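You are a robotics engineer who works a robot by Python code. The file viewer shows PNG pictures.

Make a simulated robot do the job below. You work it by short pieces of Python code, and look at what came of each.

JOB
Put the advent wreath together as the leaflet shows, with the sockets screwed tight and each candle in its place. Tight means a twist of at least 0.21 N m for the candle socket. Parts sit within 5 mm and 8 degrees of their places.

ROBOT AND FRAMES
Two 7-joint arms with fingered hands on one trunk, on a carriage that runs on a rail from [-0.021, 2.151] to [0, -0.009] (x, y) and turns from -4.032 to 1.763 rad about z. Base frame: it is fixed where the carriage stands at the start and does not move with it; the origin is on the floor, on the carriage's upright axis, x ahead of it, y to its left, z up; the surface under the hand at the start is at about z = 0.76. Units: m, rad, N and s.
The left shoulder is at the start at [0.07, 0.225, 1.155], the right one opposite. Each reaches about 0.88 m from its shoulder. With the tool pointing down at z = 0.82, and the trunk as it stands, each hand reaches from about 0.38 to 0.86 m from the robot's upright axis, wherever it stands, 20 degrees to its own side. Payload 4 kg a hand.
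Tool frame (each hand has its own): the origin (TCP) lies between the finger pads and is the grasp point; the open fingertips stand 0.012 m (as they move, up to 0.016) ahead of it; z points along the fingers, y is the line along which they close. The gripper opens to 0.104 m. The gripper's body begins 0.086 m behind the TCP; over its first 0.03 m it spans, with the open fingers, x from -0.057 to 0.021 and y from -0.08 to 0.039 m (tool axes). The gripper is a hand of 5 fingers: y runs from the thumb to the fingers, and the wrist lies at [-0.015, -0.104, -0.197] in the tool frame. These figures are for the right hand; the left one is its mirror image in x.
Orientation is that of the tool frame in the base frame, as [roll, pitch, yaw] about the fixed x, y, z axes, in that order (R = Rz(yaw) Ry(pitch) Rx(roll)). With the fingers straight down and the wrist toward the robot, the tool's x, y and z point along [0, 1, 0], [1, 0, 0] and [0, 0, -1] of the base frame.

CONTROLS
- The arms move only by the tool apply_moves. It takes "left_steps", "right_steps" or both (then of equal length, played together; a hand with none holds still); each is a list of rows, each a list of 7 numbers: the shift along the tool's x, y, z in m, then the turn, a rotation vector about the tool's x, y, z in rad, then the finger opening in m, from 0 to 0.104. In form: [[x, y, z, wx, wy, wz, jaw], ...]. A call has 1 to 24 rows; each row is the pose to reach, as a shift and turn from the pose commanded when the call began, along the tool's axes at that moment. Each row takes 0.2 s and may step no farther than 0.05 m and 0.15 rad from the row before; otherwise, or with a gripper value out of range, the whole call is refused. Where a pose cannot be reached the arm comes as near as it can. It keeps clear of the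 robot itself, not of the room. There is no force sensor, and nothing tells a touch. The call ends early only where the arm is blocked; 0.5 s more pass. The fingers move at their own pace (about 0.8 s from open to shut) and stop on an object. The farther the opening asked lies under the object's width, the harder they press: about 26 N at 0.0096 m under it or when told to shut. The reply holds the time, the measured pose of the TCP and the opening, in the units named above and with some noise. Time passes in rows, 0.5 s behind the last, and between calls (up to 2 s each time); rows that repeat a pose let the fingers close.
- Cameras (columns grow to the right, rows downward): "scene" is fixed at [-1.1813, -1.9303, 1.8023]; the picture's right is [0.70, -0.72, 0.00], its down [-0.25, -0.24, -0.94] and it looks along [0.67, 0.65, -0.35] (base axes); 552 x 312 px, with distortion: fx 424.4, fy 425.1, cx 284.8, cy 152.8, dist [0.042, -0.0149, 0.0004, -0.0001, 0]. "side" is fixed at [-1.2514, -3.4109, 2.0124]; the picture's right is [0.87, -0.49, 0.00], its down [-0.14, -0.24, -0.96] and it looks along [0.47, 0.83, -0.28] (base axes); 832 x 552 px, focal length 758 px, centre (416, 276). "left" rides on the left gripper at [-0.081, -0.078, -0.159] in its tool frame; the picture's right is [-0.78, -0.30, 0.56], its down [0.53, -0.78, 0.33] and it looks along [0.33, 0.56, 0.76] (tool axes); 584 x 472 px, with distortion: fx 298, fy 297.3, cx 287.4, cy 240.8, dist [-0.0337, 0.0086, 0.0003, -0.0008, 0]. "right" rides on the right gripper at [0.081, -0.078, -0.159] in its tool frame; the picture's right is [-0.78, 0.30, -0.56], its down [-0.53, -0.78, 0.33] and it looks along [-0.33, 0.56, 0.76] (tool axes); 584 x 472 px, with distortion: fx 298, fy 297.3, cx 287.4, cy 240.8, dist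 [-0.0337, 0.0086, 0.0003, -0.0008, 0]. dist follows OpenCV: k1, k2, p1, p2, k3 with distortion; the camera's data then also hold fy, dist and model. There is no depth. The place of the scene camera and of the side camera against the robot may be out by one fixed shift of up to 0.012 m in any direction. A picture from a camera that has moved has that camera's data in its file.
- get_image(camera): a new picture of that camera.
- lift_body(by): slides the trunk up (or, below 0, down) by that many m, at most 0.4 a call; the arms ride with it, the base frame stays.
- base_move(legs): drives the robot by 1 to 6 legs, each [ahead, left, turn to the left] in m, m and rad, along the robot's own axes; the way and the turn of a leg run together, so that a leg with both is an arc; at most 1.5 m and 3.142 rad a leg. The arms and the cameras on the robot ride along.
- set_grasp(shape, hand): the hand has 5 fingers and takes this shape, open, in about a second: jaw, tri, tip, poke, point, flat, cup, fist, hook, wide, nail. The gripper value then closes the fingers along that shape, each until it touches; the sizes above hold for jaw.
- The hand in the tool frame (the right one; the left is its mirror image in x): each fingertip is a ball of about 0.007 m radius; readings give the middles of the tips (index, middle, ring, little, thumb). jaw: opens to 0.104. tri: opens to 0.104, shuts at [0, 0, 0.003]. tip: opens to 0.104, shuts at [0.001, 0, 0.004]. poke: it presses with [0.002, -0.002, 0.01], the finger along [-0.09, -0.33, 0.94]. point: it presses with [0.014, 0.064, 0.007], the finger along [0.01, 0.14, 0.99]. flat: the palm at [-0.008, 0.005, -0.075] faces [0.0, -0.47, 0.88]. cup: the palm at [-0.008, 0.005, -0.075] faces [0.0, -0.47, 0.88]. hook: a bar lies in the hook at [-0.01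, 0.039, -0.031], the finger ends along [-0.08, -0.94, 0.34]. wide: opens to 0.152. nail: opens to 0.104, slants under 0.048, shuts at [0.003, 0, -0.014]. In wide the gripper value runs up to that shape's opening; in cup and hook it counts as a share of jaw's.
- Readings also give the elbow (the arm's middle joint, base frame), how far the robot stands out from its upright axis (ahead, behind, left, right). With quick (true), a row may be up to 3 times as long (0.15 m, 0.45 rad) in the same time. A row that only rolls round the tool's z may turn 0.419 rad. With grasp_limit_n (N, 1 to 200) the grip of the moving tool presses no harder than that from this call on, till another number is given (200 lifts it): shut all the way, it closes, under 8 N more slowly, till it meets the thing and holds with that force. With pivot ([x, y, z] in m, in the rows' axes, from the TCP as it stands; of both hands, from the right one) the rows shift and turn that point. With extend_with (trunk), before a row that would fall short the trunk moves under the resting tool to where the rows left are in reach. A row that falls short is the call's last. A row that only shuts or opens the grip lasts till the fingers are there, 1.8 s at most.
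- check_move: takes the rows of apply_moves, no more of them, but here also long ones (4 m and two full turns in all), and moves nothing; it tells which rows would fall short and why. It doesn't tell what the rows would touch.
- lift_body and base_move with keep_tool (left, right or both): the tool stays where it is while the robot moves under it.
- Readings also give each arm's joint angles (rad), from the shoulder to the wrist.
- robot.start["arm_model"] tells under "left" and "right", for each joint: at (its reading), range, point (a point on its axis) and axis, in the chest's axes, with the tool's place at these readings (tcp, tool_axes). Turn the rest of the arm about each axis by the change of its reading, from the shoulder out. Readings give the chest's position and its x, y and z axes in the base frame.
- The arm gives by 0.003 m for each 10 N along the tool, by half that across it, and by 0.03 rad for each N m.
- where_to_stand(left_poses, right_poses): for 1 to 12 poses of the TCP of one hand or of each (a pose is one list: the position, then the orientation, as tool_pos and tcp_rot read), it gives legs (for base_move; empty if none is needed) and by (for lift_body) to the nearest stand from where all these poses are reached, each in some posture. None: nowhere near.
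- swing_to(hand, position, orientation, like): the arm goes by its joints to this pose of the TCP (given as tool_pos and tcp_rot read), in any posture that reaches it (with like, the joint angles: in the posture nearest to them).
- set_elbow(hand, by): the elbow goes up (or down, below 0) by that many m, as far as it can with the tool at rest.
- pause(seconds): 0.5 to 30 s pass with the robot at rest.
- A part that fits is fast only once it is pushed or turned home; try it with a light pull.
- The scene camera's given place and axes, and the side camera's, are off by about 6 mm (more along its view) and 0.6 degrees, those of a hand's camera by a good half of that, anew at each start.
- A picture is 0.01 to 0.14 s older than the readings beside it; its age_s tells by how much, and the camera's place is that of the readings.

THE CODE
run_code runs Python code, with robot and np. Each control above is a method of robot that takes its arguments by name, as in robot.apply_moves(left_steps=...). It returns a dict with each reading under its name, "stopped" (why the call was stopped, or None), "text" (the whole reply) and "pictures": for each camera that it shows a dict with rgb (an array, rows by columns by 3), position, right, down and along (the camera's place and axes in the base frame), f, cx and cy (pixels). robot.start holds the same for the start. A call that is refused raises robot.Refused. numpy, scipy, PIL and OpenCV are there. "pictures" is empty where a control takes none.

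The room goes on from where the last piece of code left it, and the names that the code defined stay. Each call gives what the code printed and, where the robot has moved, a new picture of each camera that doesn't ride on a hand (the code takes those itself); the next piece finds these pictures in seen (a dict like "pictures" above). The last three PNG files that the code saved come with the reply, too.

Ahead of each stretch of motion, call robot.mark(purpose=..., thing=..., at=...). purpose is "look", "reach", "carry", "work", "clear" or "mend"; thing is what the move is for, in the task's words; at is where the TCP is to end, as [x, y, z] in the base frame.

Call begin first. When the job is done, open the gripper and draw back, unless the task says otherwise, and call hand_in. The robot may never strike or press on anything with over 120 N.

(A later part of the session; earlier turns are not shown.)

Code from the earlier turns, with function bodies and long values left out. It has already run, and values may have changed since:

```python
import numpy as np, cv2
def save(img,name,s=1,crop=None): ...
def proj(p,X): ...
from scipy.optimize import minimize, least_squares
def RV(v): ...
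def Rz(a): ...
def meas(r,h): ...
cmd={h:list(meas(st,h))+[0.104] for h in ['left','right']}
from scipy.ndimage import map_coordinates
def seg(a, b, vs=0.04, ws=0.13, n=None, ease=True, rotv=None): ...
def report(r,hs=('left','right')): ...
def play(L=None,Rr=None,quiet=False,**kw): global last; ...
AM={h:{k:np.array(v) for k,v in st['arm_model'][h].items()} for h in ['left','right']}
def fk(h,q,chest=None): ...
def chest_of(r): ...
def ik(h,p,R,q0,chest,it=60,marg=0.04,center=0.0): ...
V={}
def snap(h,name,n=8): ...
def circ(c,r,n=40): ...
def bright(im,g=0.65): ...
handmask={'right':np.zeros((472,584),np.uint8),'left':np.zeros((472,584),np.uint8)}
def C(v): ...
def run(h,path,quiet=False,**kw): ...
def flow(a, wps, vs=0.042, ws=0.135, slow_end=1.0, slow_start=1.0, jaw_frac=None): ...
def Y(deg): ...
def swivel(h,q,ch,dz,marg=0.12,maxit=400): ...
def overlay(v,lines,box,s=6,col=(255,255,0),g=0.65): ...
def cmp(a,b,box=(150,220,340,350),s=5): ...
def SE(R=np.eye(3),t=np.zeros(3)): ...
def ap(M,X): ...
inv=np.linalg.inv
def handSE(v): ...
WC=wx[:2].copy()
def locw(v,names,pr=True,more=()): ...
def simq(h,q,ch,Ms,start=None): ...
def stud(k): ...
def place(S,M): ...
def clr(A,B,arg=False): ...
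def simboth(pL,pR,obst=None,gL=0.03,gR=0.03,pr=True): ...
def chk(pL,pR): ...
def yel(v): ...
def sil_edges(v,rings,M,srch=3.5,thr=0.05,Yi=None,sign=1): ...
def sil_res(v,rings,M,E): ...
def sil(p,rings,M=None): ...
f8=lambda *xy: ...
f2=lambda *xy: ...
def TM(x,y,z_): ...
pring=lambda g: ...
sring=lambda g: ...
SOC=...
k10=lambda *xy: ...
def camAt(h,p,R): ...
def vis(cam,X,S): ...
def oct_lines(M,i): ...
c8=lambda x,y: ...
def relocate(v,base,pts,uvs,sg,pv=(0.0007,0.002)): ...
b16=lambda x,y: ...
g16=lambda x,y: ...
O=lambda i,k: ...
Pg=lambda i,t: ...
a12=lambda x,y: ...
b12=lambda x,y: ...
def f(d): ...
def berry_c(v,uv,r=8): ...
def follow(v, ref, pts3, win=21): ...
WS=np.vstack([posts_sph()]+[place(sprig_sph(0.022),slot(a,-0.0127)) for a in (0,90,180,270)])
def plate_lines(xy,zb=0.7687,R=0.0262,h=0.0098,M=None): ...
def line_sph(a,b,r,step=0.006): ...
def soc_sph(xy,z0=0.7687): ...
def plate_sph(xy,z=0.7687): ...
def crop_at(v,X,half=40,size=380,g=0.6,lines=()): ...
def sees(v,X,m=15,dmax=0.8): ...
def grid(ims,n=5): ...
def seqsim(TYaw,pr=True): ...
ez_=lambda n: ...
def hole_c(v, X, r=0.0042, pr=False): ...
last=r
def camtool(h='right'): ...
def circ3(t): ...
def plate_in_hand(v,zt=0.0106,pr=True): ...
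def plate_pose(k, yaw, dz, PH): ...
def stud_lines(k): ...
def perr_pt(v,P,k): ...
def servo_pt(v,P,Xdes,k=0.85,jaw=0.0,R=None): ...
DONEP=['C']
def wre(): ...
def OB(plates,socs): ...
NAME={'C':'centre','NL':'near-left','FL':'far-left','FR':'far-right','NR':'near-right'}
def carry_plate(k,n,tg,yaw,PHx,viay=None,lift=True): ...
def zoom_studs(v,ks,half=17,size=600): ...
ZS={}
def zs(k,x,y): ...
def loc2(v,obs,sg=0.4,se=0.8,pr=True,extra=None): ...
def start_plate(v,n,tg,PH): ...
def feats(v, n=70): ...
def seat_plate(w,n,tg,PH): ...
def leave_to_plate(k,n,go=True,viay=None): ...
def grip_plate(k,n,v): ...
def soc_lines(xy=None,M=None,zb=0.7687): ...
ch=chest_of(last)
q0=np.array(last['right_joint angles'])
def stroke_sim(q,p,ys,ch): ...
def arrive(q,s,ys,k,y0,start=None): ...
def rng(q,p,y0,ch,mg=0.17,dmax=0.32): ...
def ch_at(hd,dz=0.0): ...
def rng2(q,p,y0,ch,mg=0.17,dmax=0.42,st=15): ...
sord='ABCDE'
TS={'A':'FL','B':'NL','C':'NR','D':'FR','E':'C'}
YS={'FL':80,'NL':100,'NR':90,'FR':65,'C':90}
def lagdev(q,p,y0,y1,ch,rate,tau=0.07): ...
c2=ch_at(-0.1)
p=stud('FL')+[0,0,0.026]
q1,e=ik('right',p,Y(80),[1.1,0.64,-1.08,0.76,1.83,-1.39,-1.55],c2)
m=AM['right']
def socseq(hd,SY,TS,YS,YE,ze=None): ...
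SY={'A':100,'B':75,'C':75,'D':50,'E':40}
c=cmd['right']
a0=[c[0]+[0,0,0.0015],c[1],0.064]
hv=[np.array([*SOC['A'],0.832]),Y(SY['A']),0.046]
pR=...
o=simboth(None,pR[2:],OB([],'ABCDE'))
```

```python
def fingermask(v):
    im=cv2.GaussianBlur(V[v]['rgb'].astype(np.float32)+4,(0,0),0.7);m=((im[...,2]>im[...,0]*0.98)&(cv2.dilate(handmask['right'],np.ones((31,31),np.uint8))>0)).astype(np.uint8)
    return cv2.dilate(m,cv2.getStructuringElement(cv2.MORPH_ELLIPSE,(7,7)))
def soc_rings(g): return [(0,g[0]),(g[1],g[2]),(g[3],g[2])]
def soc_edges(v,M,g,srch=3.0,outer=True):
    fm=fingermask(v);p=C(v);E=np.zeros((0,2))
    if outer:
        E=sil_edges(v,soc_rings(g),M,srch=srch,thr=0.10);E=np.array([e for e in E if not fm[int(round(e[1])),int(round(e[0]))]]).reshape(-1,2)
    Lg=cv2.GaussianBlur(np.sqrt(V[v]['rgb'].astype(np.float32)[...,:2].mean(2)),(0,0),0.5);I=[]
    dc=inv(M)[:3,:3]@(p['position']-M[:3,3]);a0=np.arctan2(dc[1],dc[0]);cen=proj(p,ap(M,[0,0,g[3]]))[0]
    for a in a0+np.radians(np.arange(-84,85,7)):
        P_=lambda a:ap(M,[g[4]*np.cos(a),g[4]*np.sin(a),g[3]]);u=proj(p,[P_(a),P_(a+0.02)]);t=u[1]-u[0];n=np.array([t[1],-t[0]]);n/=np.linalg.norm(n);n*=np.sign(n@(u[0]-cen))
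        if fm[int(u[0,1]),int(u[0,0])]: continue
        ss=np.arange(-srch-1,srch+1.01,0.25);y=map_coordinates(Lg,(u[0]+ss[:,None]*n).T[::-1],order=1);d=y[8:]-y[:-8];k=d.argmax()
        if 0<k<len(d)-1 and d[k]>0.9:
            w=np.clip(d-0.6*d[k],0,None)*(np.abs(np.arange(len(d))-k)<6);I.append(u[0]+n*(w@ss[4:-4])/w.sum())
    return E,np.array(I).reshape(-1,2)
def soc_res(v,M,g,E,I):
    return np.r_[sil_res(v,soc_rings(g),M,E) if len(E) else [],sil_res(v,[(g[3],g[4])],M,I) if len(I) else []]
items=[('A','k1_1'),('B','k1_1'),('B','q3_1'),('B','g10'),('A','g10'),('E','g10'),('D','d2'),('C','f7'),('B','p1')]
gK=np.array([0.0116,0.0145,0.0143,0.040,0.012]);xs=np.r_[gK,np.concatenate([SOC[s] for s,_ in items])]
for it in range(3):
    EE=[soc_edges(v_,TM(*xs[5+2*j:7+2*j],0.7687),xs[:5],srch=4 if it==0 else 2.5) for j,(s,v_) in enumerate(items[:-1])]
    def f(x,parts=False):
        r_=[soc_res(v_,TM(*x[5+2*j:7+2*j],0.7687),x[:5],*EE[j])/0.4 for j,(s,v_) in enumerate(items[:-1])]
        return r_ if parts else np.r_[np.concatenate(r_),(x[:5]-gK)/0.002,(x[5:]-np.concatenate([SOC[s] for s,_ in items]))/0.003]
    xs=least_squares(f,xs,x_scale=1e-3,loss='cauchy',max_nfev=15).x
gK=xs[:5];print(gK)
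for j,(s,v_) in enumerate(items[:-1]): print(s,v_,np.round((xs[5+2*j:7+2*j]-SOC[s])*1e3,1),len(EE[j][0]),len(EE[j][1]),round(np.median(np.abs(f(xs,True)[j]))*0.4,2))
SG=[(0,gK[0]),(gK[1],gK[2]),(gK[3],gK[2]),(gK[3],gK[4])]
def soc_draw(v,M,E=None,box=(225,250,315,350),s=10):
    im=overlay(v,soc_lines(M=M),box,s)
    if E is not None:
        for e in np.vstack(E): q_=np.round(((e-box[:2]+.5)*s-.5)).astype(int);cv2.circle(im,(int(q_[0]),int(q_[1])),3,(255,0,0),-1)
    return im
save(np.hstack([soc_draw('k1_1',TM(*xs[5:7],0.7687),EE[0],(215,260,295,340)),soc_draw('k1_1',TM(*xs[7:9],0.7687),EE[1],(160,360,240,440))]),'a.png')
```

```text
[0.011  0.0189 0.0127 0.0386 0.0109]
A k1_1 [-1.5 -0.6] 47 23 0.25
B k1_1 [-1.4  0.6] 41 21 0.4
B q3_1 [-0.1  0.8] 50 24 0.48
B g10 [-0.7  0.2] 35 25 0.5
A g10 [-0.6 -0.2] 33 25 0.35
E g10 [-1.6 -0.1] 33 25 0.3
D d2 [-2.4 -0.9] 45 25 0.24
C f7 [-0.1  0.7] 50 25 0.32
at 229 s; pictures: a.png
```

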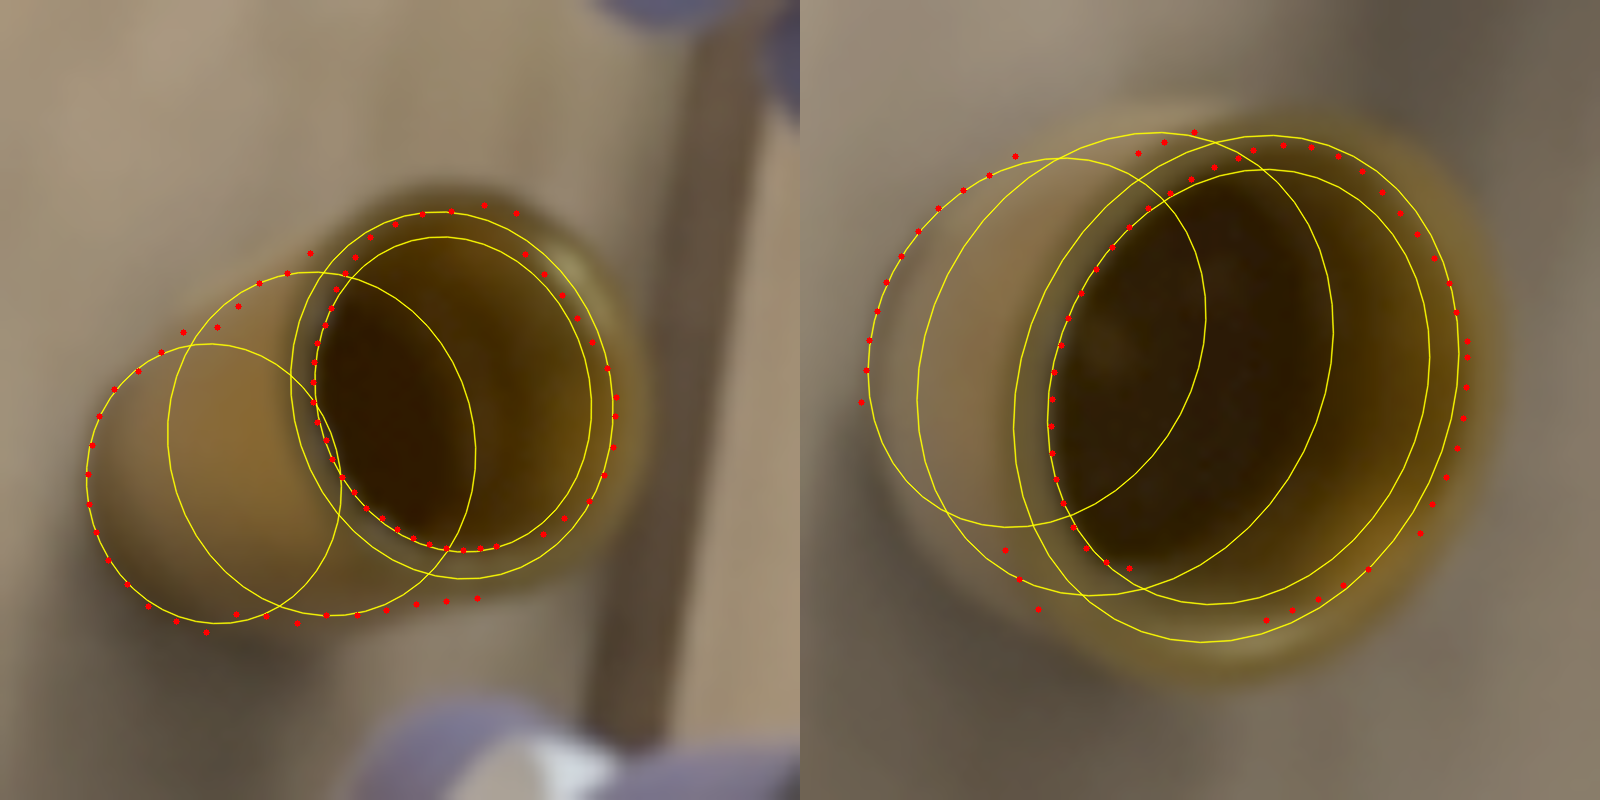

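```python
def outer_edges(v,rings,M,srch=3.0,thr=0.10,Yi=None):
    p=C(v);u,idx=sil(p,rings,M);Hh=u[idx];cen=Hh.mean(0);Yi=yel(v) if Yi is None else Yi;out=[]
    Hc=np.vstack([Hh,Hh[:1]]);L=np.r_[0,np.cumsum(np.linalg.norm(np.diff(Hc,axis=0),axis=1))]
    for s in np.arange(0,L[-1],3.0):
        g=lambda s:np.array([np.interp(s%L[-1],L,Hc[:,k]) for k in (0,1)]);q=g(s);t=g(s+1.5)-g(s-1.5);n=np.array([t[1],-t[0]]);n/=np.linalg.norm(n);n*=np.sign(n@(q-cen))
        if not(8<q[0]<576 and 8<q[1]<464): continue
        ss=np.arange(-srch-2,srch+2.01,0.25);y=map_coordinates(Yi,(q+ss[:,None]*n).T[::-1],order=1);bg=y[-5:].mean()
        if np.ptp(y[-6:])>0.06: continue
        k=np.where(y>bg+thr)[0]
        if not len(k) or k[-1]<6: continue
        top=y[k[-1]-4];lev=(bg+max(top,bg+thr))/2
        if top<bg+thr*1.3: continue
        j=np.where(y>lev)[0][-1]
        if j>=len(y)-1: continue
        out.append(q+n*(ss[j]+0.25*(y[j]-lev)/(y[j]-y[j+1])))
    return np.array(out).reshape(-1,2)
_se=soc_edges
def soc_edges(v,M,g,srch=3.0,outer=True):
    _,I=_se(v,M,g,srch,outer=False);E=np.zeros((0,2))
    if outer: fm=fingermask(v);E=outer_edges(v,soc_rings(g),M,srch);E=np.array([e for e in E if not fm[int(round(e[1])),int(round(e[0]))]]).reshape(-1,2)
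    return E,I
g0=np.array([0.0116,0.0145,0.0143,0.040,0.0118]);xs=np.r_[g0,np.concatenate([SOC[s] for s,_ in items])]
for it in range(3):
    EE=[soc_edges(v_,TM(*xs[5+2*j:7+2*j],0.7687),xs[:5],srch=3.5 if it==0 else 2.5) for j,(s,v_) in enumerate(items[:-1])]
    def f(x,parts=False):
        r_=[soc_res(v_,TM(*x[5+2*j:7+2*j],0.7687),x[:5],*EE[j])/0.4 for j,(s,v_) in enumerate(items[:-1])]
        return r_ if parts else np.r_[np.concatenate(r_),(x[:5]-g0)/0.001,(x[5:]-np.concatenate([SOC[s] for s,_ in items]))/0.003]
    xs=least_squares(f,xs,x_scale=1e-3,loss='cauchy',max_nfev=15).x
gK=xs[:5];print(gK)
for j,(s,v_) in enumerate(items[:-1]): print(s,v_,np.round((xs[5+2*j:7+2*j]-SOC[s])*1e3,1),len(EE[j][0]),len(EE[j][1]),round(np.median(np.abs(f(xs,True)[j]))*0.4,2))
SG=[(0,gK[0]),(gK[1],gK[2]),(gK[3],gK[2]),(gK[3],gK[4])]
save(np.hstack([soc_draw('k1_1',TM(*xs[5:7],0.7687),EE[0],(215,260,295,340)),soc_draw('k1_1',TM(*xs[7:9],0.7687),EE[1],(160,360,240,440))]),'a.png')
```

```text
[0.0123 0.0168 0.015  0.0399 0.0122]
A k1_1 [-0.7 -0.5] 56 19 0.36
B k1_1 [-0.4  0.6] 63 22 0.21
B q3_1 [0.  1.3] 53 24 0.16
B g10 [0.2 1. ] 40 25 0.39
A g10 [-0.4  0.6] 36 25 0.18
E g10 [-1.2 -0.3] 38 25 0.3
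D d2 [-2.7 -1.5] 55 21 0.33
C f7 [-0.3  0.7] 62 24 0.33
at 229 s; pictures: a.png
```

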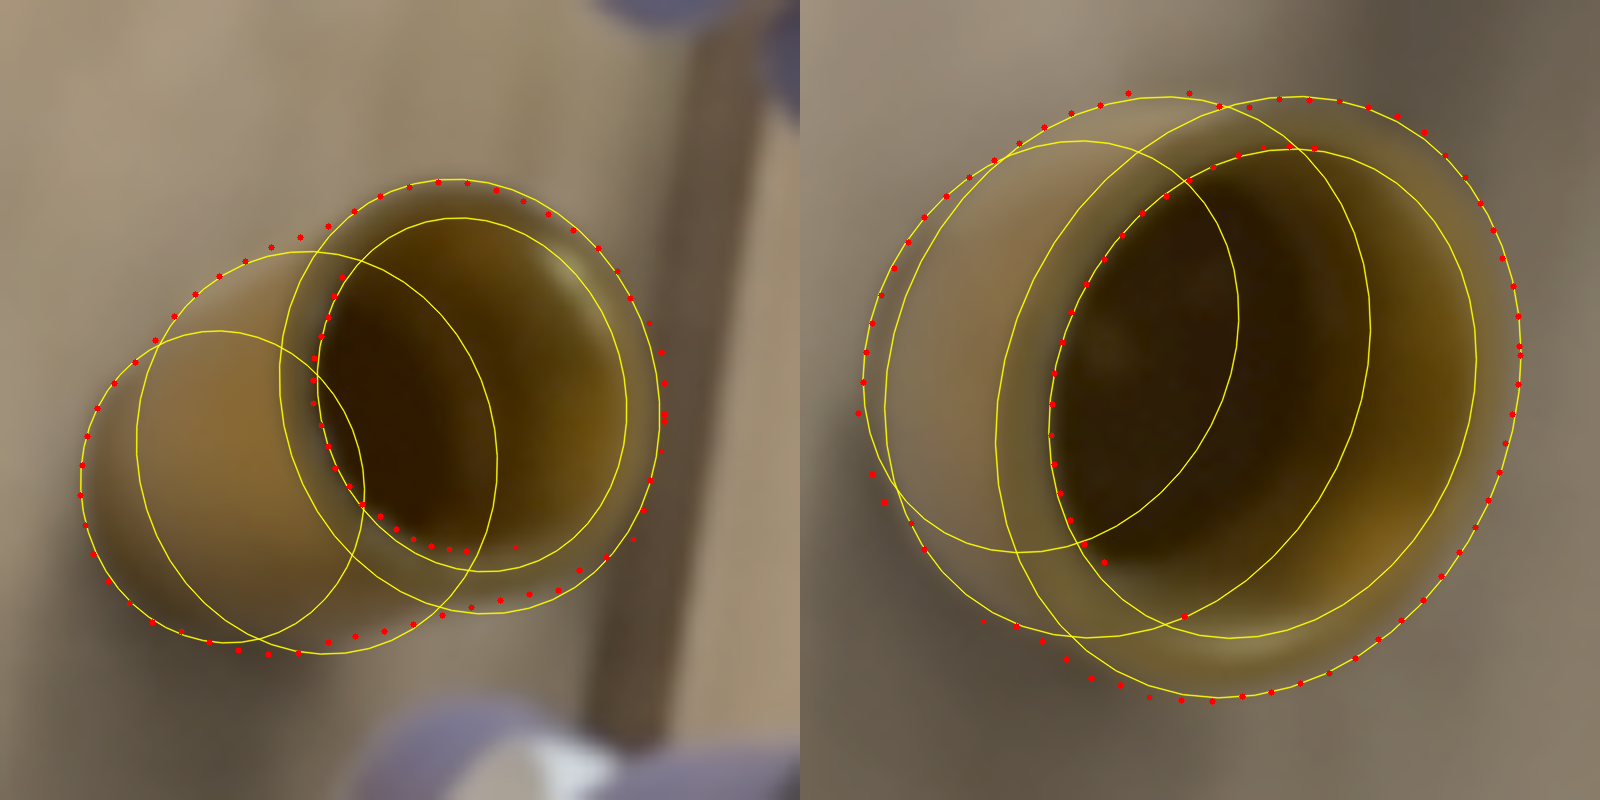

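```python
def fit_soc(v,M0,sp=(0.003,0.003,0.0003),st=0.004,outer=True,pr=True,it=3,srch=3.5):
    # M0: socket pose in base (origin at foot centre); priors on shift and tilt about the grip height
    cen=np.array([0,0,0.03]);pose=lambda x:M0@SE(np.eye(3),cen+x[:3])@SE(RV(np.r_[x[3:],0]))@SE(np.eye(3),-cen);x=np.zeros(5)
    for i in range(it):
        E=soc_edges(v,pose(x),gK,srch=srch if i==0 else 2.2,outer=outer)
        o=least_squares(lambda x:np.r_[soc_res(v,pose(x),gK,*E)/0.7,x[:3]/np.array(sp),x[3:]/st],x,x_scale=[1e-3]*3+[1e-2]*2,loss='cauchy',f_scale=1.5,max_nfev=20);x=o.x
    if pr: print(v,'fit d',np.round(x[:3]*1e3,2),'tilt',np.round(np.degrees(x[3:]),2),'n',len(E[0]),len(E[1]),'med',round(np.median(np.abs(o.fun[:-5]))*0.7,2))
    return pose(x),E
def grip_soc(s,n,v,F=14):
    M,E=fit_soc(v,TM(*SOC[s],0.7687),st=0.001);SOC[s]=M[:2,3].copy()
    Hn=handSE(v);c=cmd['right'];off=0.3*(c[0]-Hn[:3,3])
    g=[np.array([*SOC[s],0.8022])+c[1]@[0,0.0002,0]+off,c[1],0.042]
    robot.mark(purpose='reach',thing='candle socket %d'%n,at=g[0].round(3).tolist())
    r=play(Rr=seg(c,g,n=3)+[[g[0],g[1],0.0]]*2,grasp_limit_n=F);print(r['right_fingertips'])
    w='k%d_2'%n;snap('right',w,12);Hn=handSE(w)
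    M,E=fit_soc(w,TM(*SOC[s],0.7687),st=0.02);SH=inv(Hn)@M;print('foot in hand',np.round(SH[:3,3]*1e3,2),'axis',np.round(np.degrees(SH[:2,2]),2))
    save(np.hstack([overlay(w,[],(225,250,315,350),10),soc_draw(w,M,E)]),'a.png');return w,SH
w,SH=grip_soc('A',1,'k1_1')
```

```text
k1_1 fit d [-0.66 -0.26 -0.11] tilt [-0.01 -0.  ] n 56 20 med 0.42
right pos [0.5043 0.1001 0.8032] err mm [0.4 0.8 0.1] rot err [ 0.001 -0.002  0.001] gap 0.0236 q [0.88, 0.635, -1.346, 1.658, 1.084, -0.775, -0.131]
[[0.0087, 0.0185, 0.004], [-0.0092, 0.019, 0.0045], [-0.0249, -0.0067, -0.0592], [-0.0358, -0.0075, -0.0647], [0.0004, -0.0175, 0.0016]]
k1_2 fit d [0.19 0.76 0.01] tilt [-2.2  -0.32] n 26 17 med 0.18
foot in hand [-0.46 -0.03 33.19] axis [0.52 2.11]
at 232 s; pictures: scene, side, a.png
```

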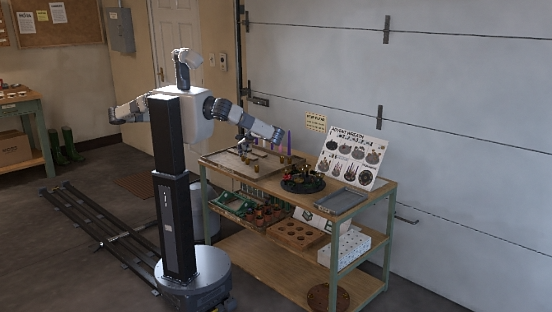

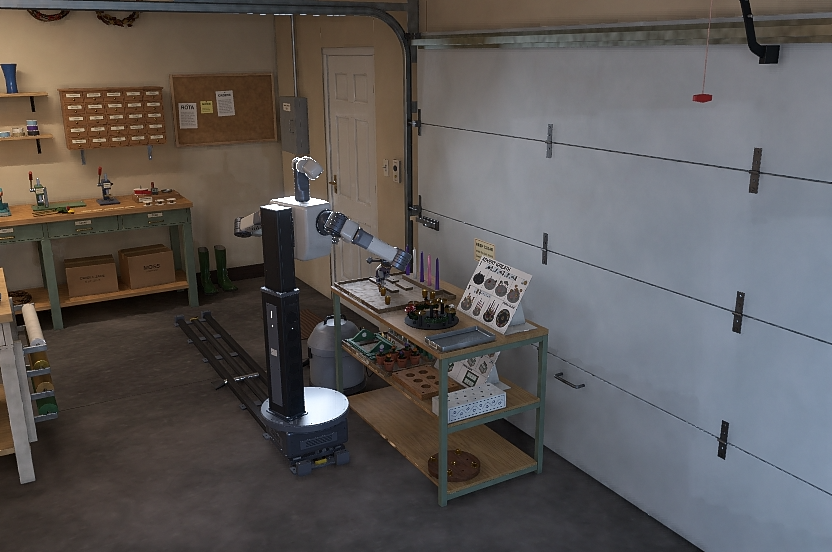

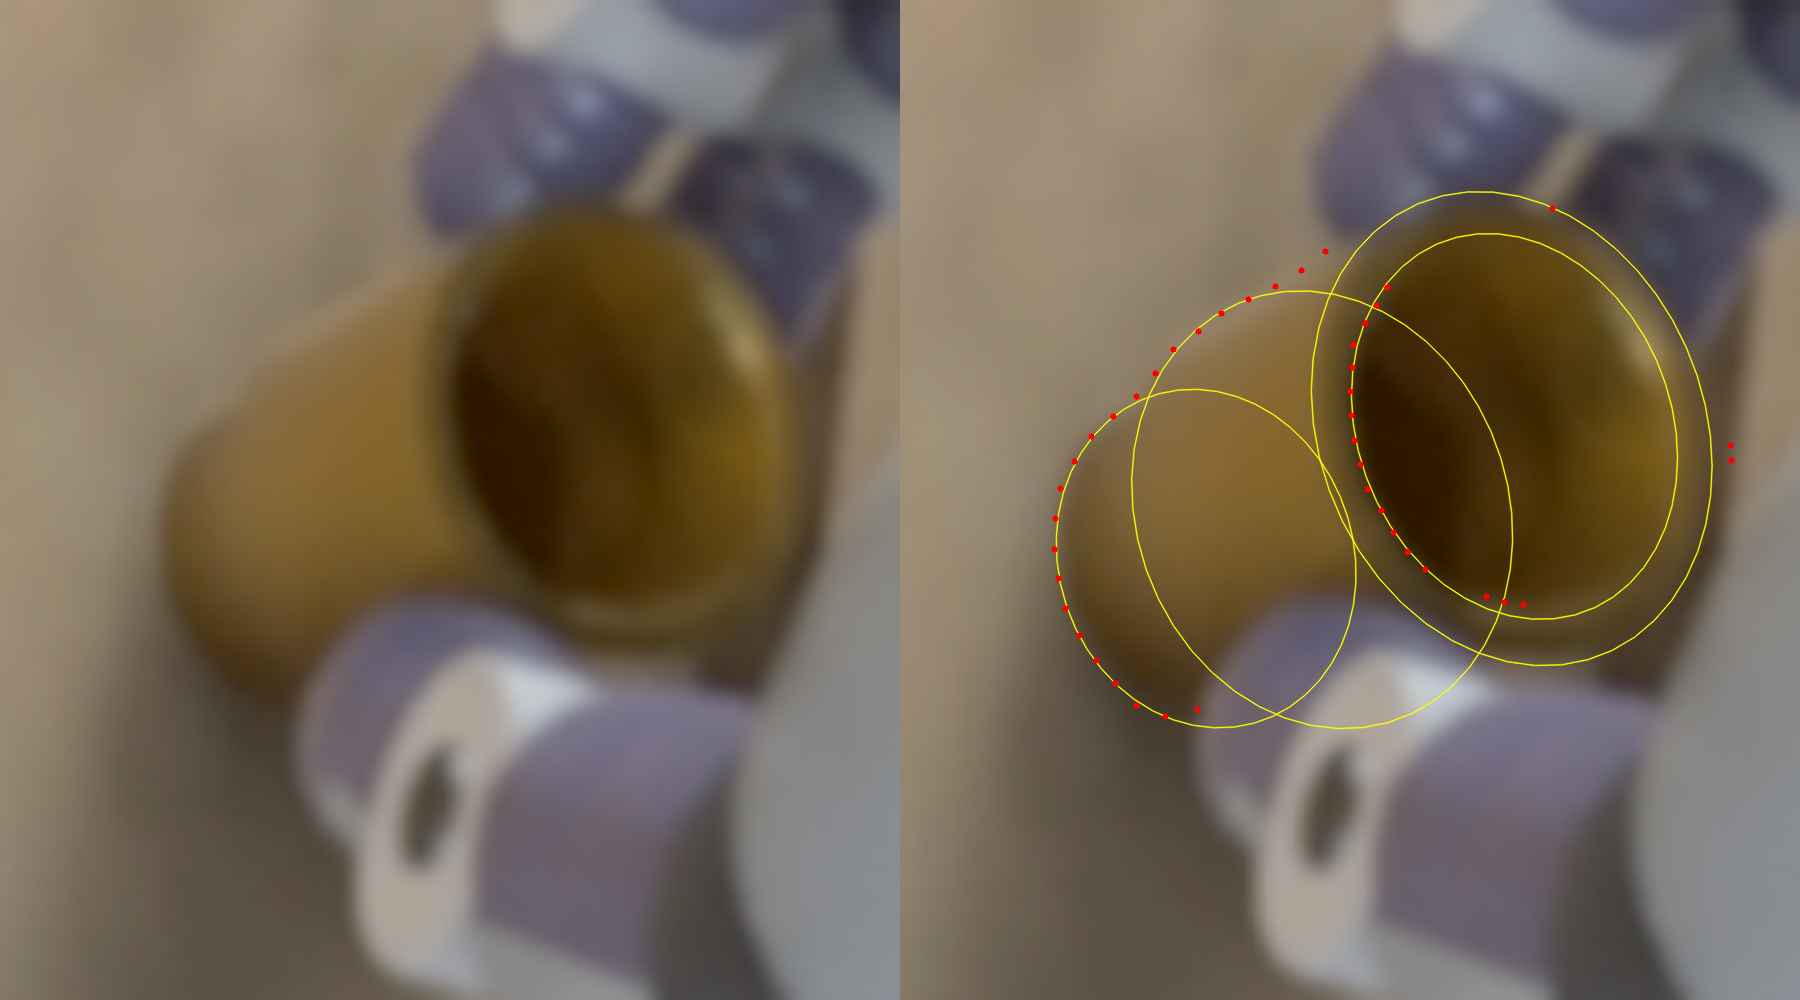

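```python
c=cmd['right'];u1=[c[0]+[0,0,0.075],c[1],0.0]
robot.mark(purpose='carry',thing='candle socket 1 to the far-left post',at=(stud('FL')+[0,0,0.026]).round(3).tolist())
r=run('right',seg(c,u1,n=4))
snap('right','k1_3',12)
def turn(dh,**kw):
    global last
    b0=np.array(last['robot x, y, heading']);m0={h:meas(last,h) for h in cmd}
    r=robot.base_move(legs=[[0,0,dh]],**kw);b1=np.array(r['robot x, y, heading']);last=r;print(b0,b1,r['stopped'])
    D=SE(Rz(b1[2]),[b1[0],b1[1],0])@inv(SE(Rz(b0[2]),[b0[0],b0[1],0]))
    for h in cmd:
        if kw.get('keep_tool') in (h,'both'): continue
        cmd[h][0]=ap(D,cmd[h][0]);cmd[h][1]=D[:3,:3]@cmd[h][1]
    report(r);return r
r=turn(-0.4)
snap('right','k1_4',12)
for v_ in ('k1_3','k1_4'):
    M,E=fit_soc(v_,handSE(v_)@SH,sp=(0.002,0.002,0.0003),st=0.02);S_=inv(handSE(v_))@M;print('foot in hand',np.round(S_[:3,3]*1e3,2),'axis',np.round(np.degrees(S_[:2,2]),2))
    save(np.hstack([overlay(v_,[],(225,250,315,350),10),soc_draw(v_,M,E)]),v_+'.png')
```

```text
right pos [0.5044 0.1005 0.8793] err mm [0.5 1.2 1.2] rot err [ 0.    -0.003  0.001] gap 0.0233 q [1.0, 0.684, -1.312, 1.801, 1.143, -0.909, -0.042]
[ 0.0023 -0.0013  0.301 ] [-0.0001  0.0009 -0.094 ] None
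left pos [0.5886 0.3502 0.9651] err mm [-1.3 -1.2  1.2] rot err [0.002 0.    0.005] gap 0.056 q [-0.209, 1.21, -0.178, 2.046, -0.166, -0.363, -0.045]
right pos [ 0.5041 -0.1013  0.8801] err mm [ 2.5 -2.1  2. ] rot err [-0.001 -0.002  0.001] gap 0.0224 q [1.0, 0.684, -1.311, 1.798, 1.147, -0.908, -0.045]
k1_3 fit d [ 0.16 -0.09 -0.36] tilt [-0.38 -1.11] n 29 23 med 0.33
foot in hand [-1.25 -0.19 33.53] axis [1.67 2.29]
k1_4 fit d [ 0.71 -0.31 -0.23] tilt [ 0.94 -0.86] n 27 22 med 0.3
foot in hand [-1.58  0.35 33.42] axis [1.2  1.03]
at 235 s; pictures: scene, side, k1_3.png, k1_4.png
```

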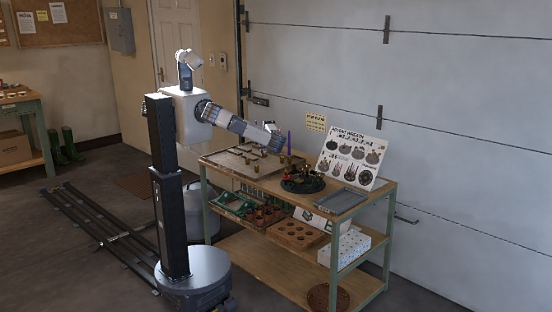

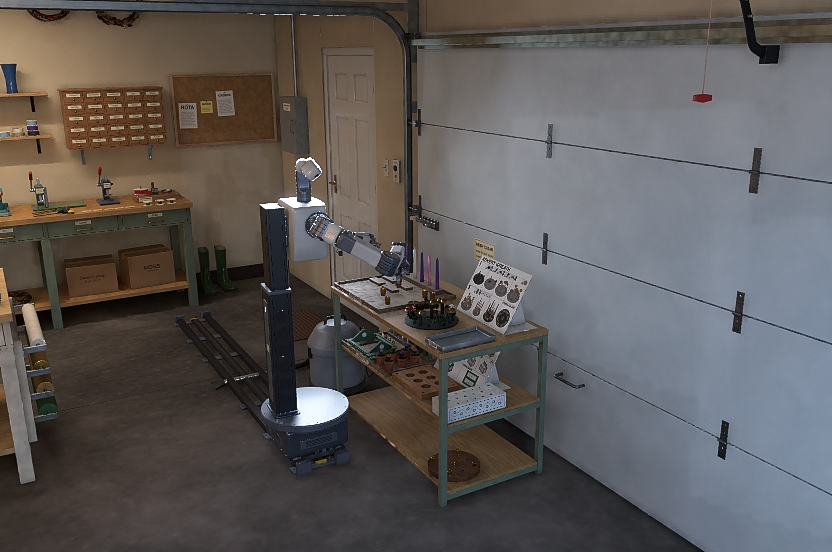

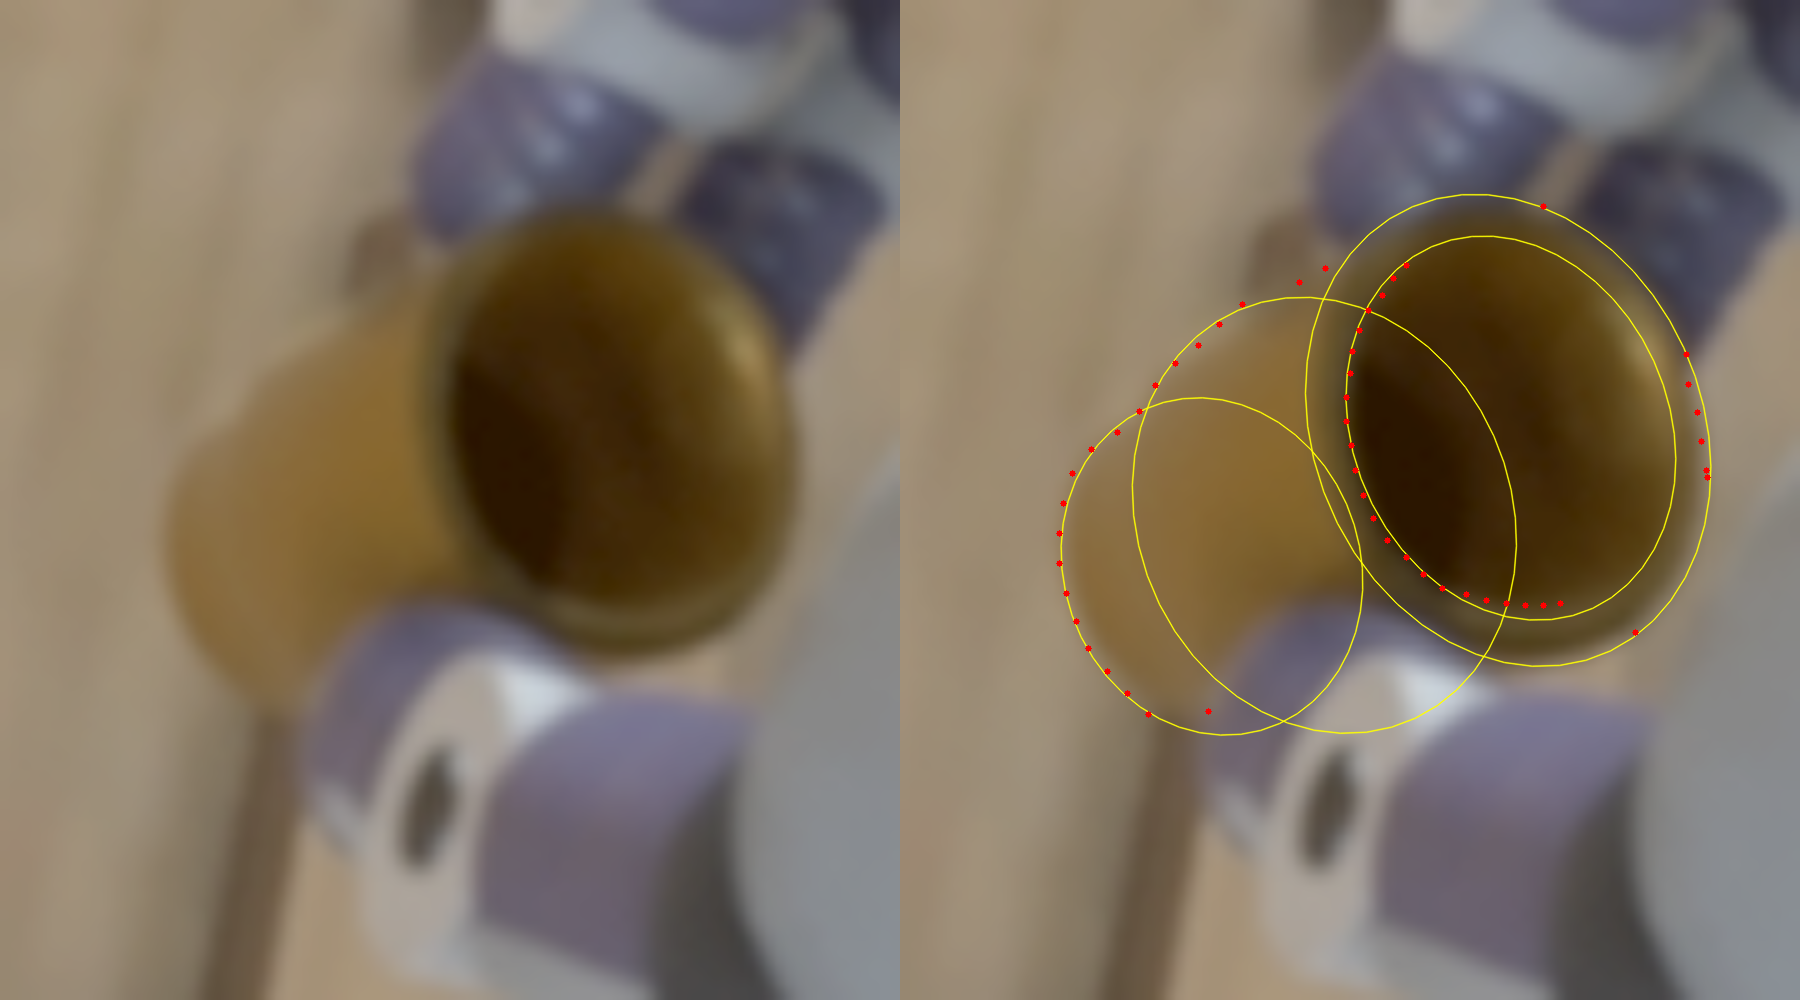

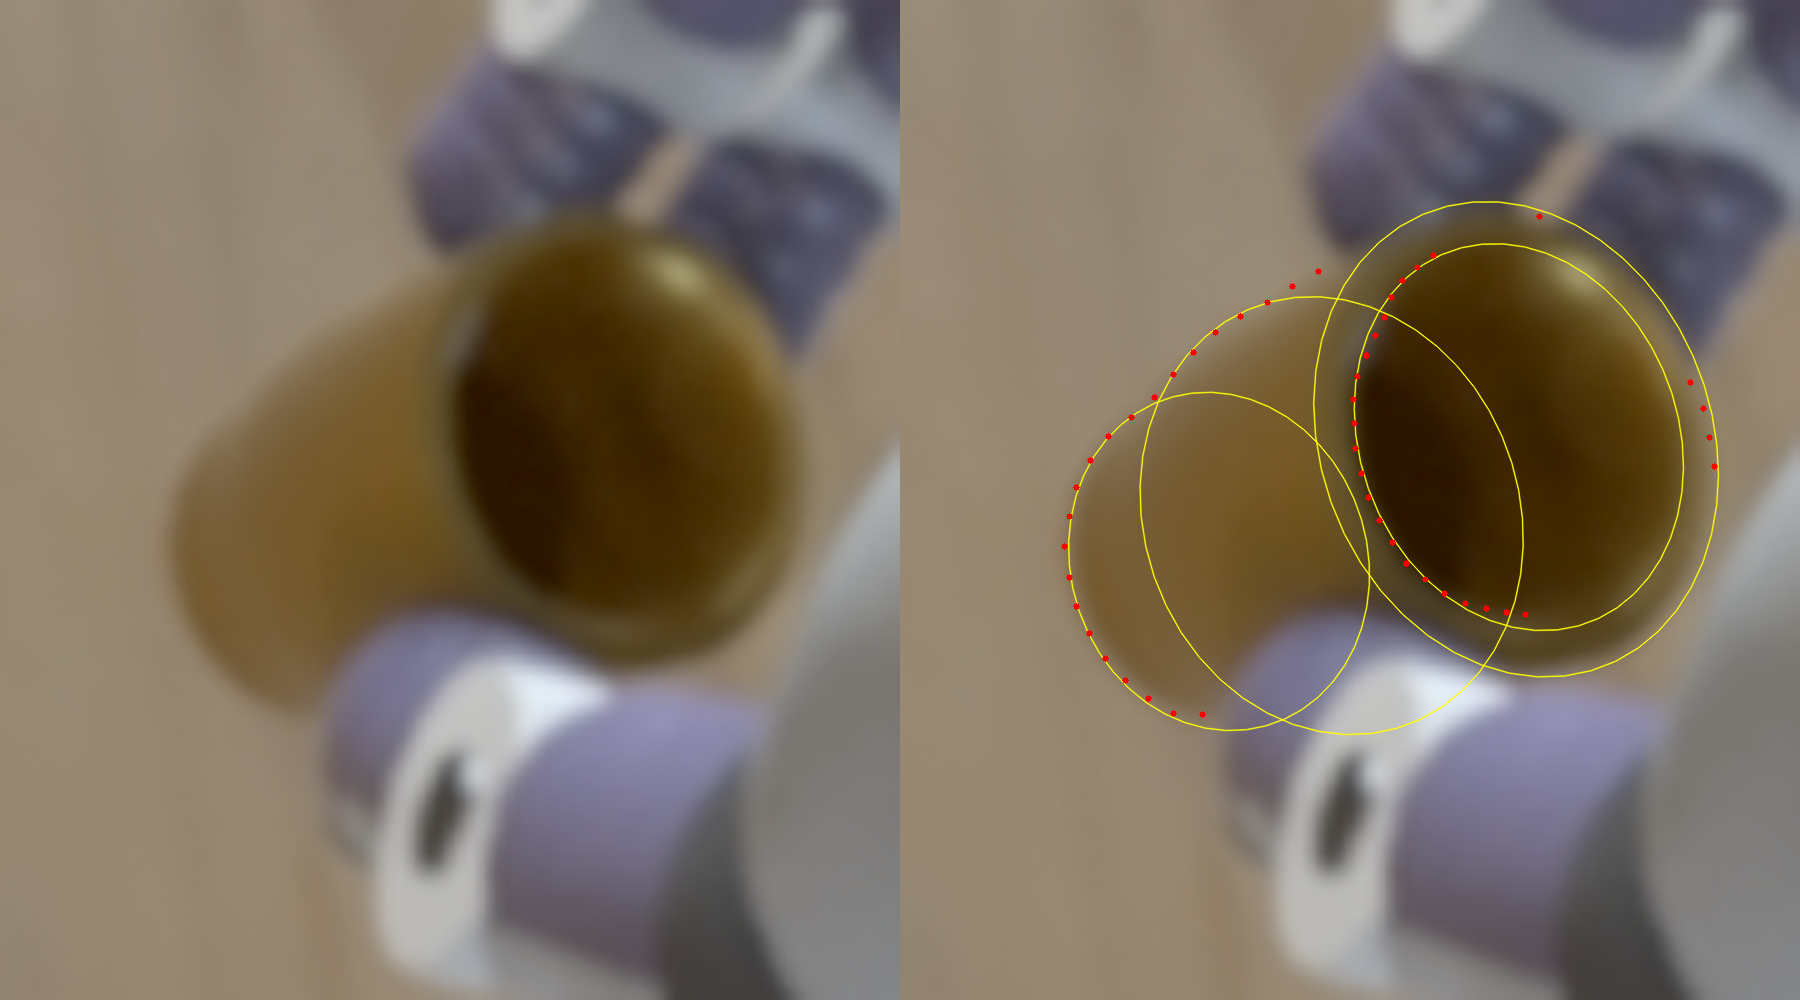

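```python
for v_ in ('k1_2','k1_3','k1_4'): print(v_,V[v_]['tips'][[0,1,4]].tolist(),circ3(V[v_]['tips'][[0,1,4]]))
print(last['text'][:1500])
save(cmp('k1_3','k1_4',(225,240,335,360),7),'a.png')
```

```text
k1_2 [[0.0087, 0.0185, 0.004], [-0.0092, 0.019, 0.0045], [0.0004, -0.0175, 0.0016]] (array([-0.0007,  0.0017]), np.float64(0.019249314478992075))
k1_3 [[0.0087, 0.0185, 0.004], [-0.0091, 0.018, 0.0039], [0.0004, -0.0175, 0.0016]] (array([0.0003, 0.0015]), np.float64(0.01898701327852976))
k1_4 [[0.0087, 0.0185, 0.004], [-0.0091, 0.018, 0.0039], [-0.0011, -0.019, 0.0029]] (array([0.0003, 0.0007]), np.float64(0.019715592318053192))
time_s: 234.6
left_tool_pos: [0.5886, 0.3502, 0.9651]
left_tcp_rot: [-3.129, -1.226, 0.415]
left_finger_gap: 0.056
left_shape: tri
left_fingertips: [[-0.0073, 0.0352, 0.0047], [0.009, 0.035, 0.0045], [0.0258, -0.0069, -0.0549], [0.0366, -0.0095, -0.0616], [-0.0002, -0.0361, 0.0032]]
left_joint angles: [-0.209, 1.21, -0.178, 2.046, -0.166, -0.363, -0.045]
left_elbow: [0.1118, 0.5338, 1.1136]
right_tool_pos: [0.5041, -0.1013, 0.8801]
right_tcp_rot: [3.141, 0.002, 2.573]
right_finger_gap: 0.0224
right_shape: tri
right_fingertips: [[0.0087, 0.0185, 0.004], [-0.0091, 0.018, 0.0039], [-0.0244, -0.0038, -0.0655], [-0.0373, -0.0061, -0.0697], [-0.0011, -0.019, 0.0029]]
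right_joint angles: [1.0, 0.684, -1.311, 1.798, 1.147, -0.908, -0.045]
right_elbow: [0.2616, -0.4504, 1.0906]
trunk travel left (down, up): [-0.73, 0.21]
robot x, y, heading: [-0.0001, 0.0009, -0.094]
stands out: [0.588, 0.369, 2.371, 0.496]
chest position: [0.0005, 0.0008, 1.2354]
chest axes: [[0.9957, -0.0927, 0.0], [0.0927, 0.9957, -0.0006], [0.0, 0.0006, 1.0]]
at 235 s; pictures: a.png
```

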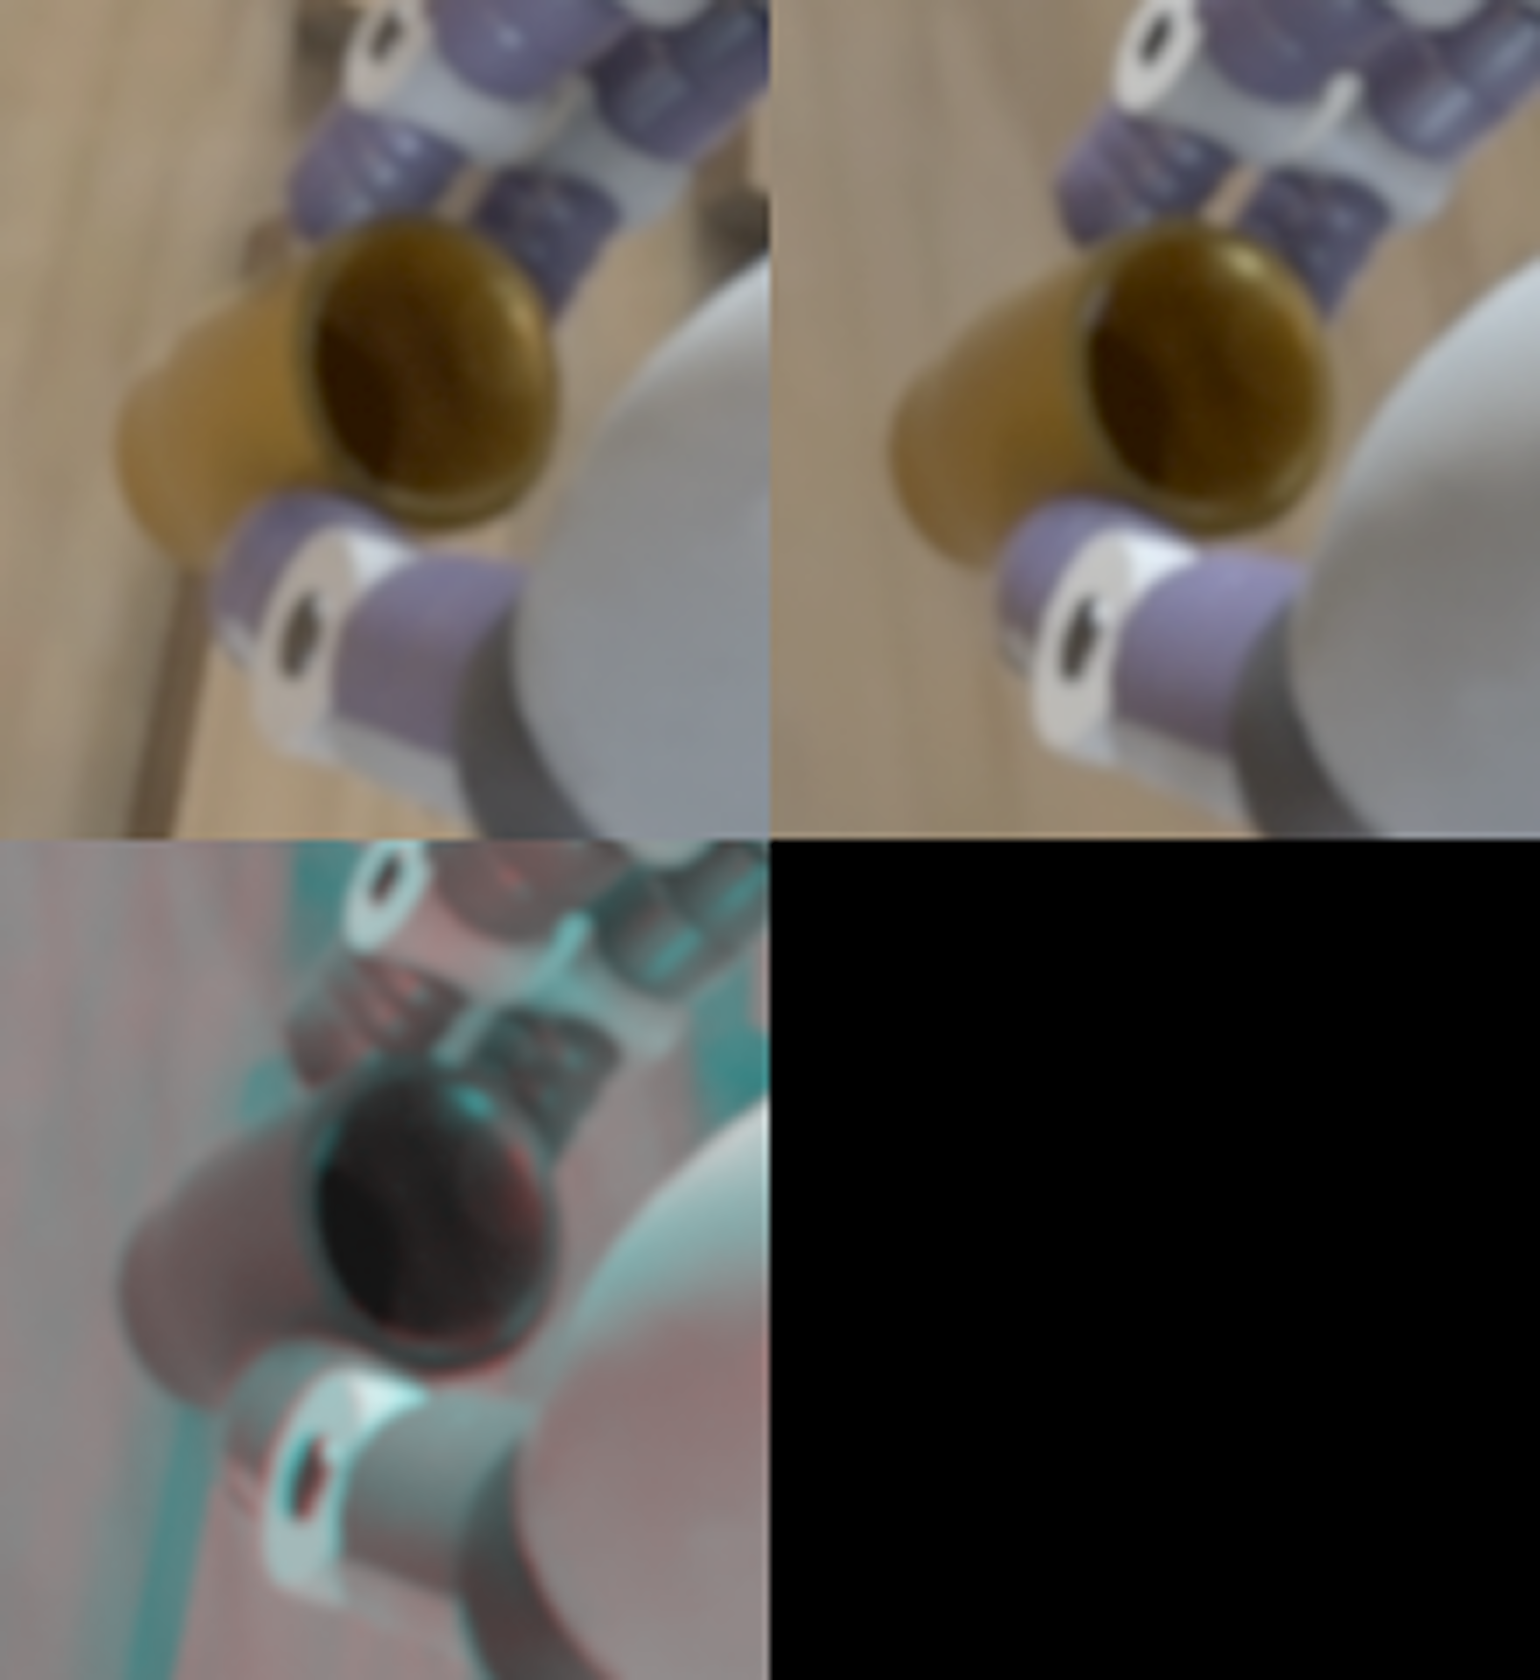

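```python
SH=S_.copy();ch=chest_of(last);DONES=[]
def wre():
    return np.vstack([WS]+[plate_sph(stud(k)[:2],stud(k)[2]-0.0145) for k in DONEP]+[soc_sph(stud(k)[:2],stud(k)[2]-0.0125) for k in DONES])
SS=np.array([[0,0,z_,r_] for z_,r_ in ((0.006,0.012),(0.014,0.013),(0.022,0.0145),(0.03,0.0145))])
def soc_pose(k,yaw,dz,SH):
    R=Y(yaw);return [stud(k)+[0,0,dz]-R@SH[:3,3],R,0.0]
def carry_soc(n,tg,yaw,SH,wps=(),socs='',lift=0.0,dz=0.005):
    c=cmd['right'];h1=soc_pose(tg,yaw,dz,SH);h0=[h1[0]+[0,0.004,0.03],h1[1],0.0];h05=[h1[0]+[0,0,0.006],h1[1],0.0]
    pre=[]
    if lift: u1=[c[0]+[0,0,0.012],c[1],0.0];pre=seg(c,u1,n=2,ease=False);wps=[[c[0]+[0,-0.004,lift],c[1],0.0]]+list(wps);c=u1
    pR=pre+flow(c,list(wps)+[h0,h05],vs=0.04)+seg(h05,h1,n=2,ease=False)
    ob=OB([],socs);o=simboth(None,pR,ob);cl=[round(clr(place(SS,SE(s[1],s[0])@SH),ob),3) for s in pR];print(np.array(cl))
    assert o[:,2].min()>0.003 and min(cl[3:-3])>0.003 and o[:,4].max()<0.002
    robot.mark(purpose='carry',thing='candle socket %d to the %s post'%(n,NAME[tg]),at=(h1[0]+[0,0,-0.012]).round(3).tolist())
    r=run('right',pR);v='k%d_5'%n;snap('right',v,14);print(r['right_fingertips'],r['right_elbow']);locw(v,[]);perr_pt(v,SH[:3,3],tg)
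    save(overlay(v,sum([stud_lines(j) for j in NAME],[])+[circ([*WC,0.766],0.1327,80)],(0,100,420,472),3),'a.png')
    save(zoom_studs(v,[k for k in NAME if k!=tg and k not in DONES and sees(v,stud(k),m=8)][:3] or [tg]),'c.png');print(ZS)
    save(np.hstack([overlay(v,[],(205,250,315,360),8),soc_draw(v,handSE(v)@SH,None,(205,250,315,360),8)]),'b.png');return v
v=carry_soc(1,'FL',80,SH,[[np.array([0.55,-0.22,0.905]),Y(68),0.0]],'BCDE')
```

```text
rows 12 arm-arm 0.340 (row 0) obst L 0.128 R 0.030 (row 11) ik err [0.0001 0.0001] marg [0.48 0.63] 
 qL [-0.22  1.21 -0.17  2.04 -0.17 -0.35 -0.04] qR [ 1.14  0.69 -1.15  0.81  1.9  -1.37 -1.53] elbows [0.11 0.53 1.11] [ 0.28 -0.45  1.13]
[ 0.063  0.075  0.069  0.075  0.064  0.042  0.035  0.032  0.015  0.004  0.001 -0.002]
right pos [ 0.6035 -0.3746  0.8797] err mm [ 2.7 -0.6  0.3] rot err [-0.004 -0.001  0.003] gap 0.0232 q [1.127, 0.67, -1.108, 0.787, 1.855, -1.389, -1.534]
[[0.0081, 0.0167, 0.0031], [-0.0091, 0.018, 0.0039], [-0.0244, -0.0038, -0.0655], [-0.0373, -0.0061, -0.0697], [-0.0011, -0.019, 0.0029]] [0.2838, -0.452, 1.1214]
k1_5 dv [-2.48  0.38  0.69 -0.46 -1.88  0.3 ] res [] edge 10 1.73
k1_5 offset from stud top (mm) [-0.12 -2.68  2.88] tilt [-0.02 -0.12]
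{'C': ((65, 306), 10.344827586206897, 0), 'NL': ((52, 150), 13.043478260869565, 600)}
at 237 s; pictures: scene, side, a.png, c.png, b.png
```

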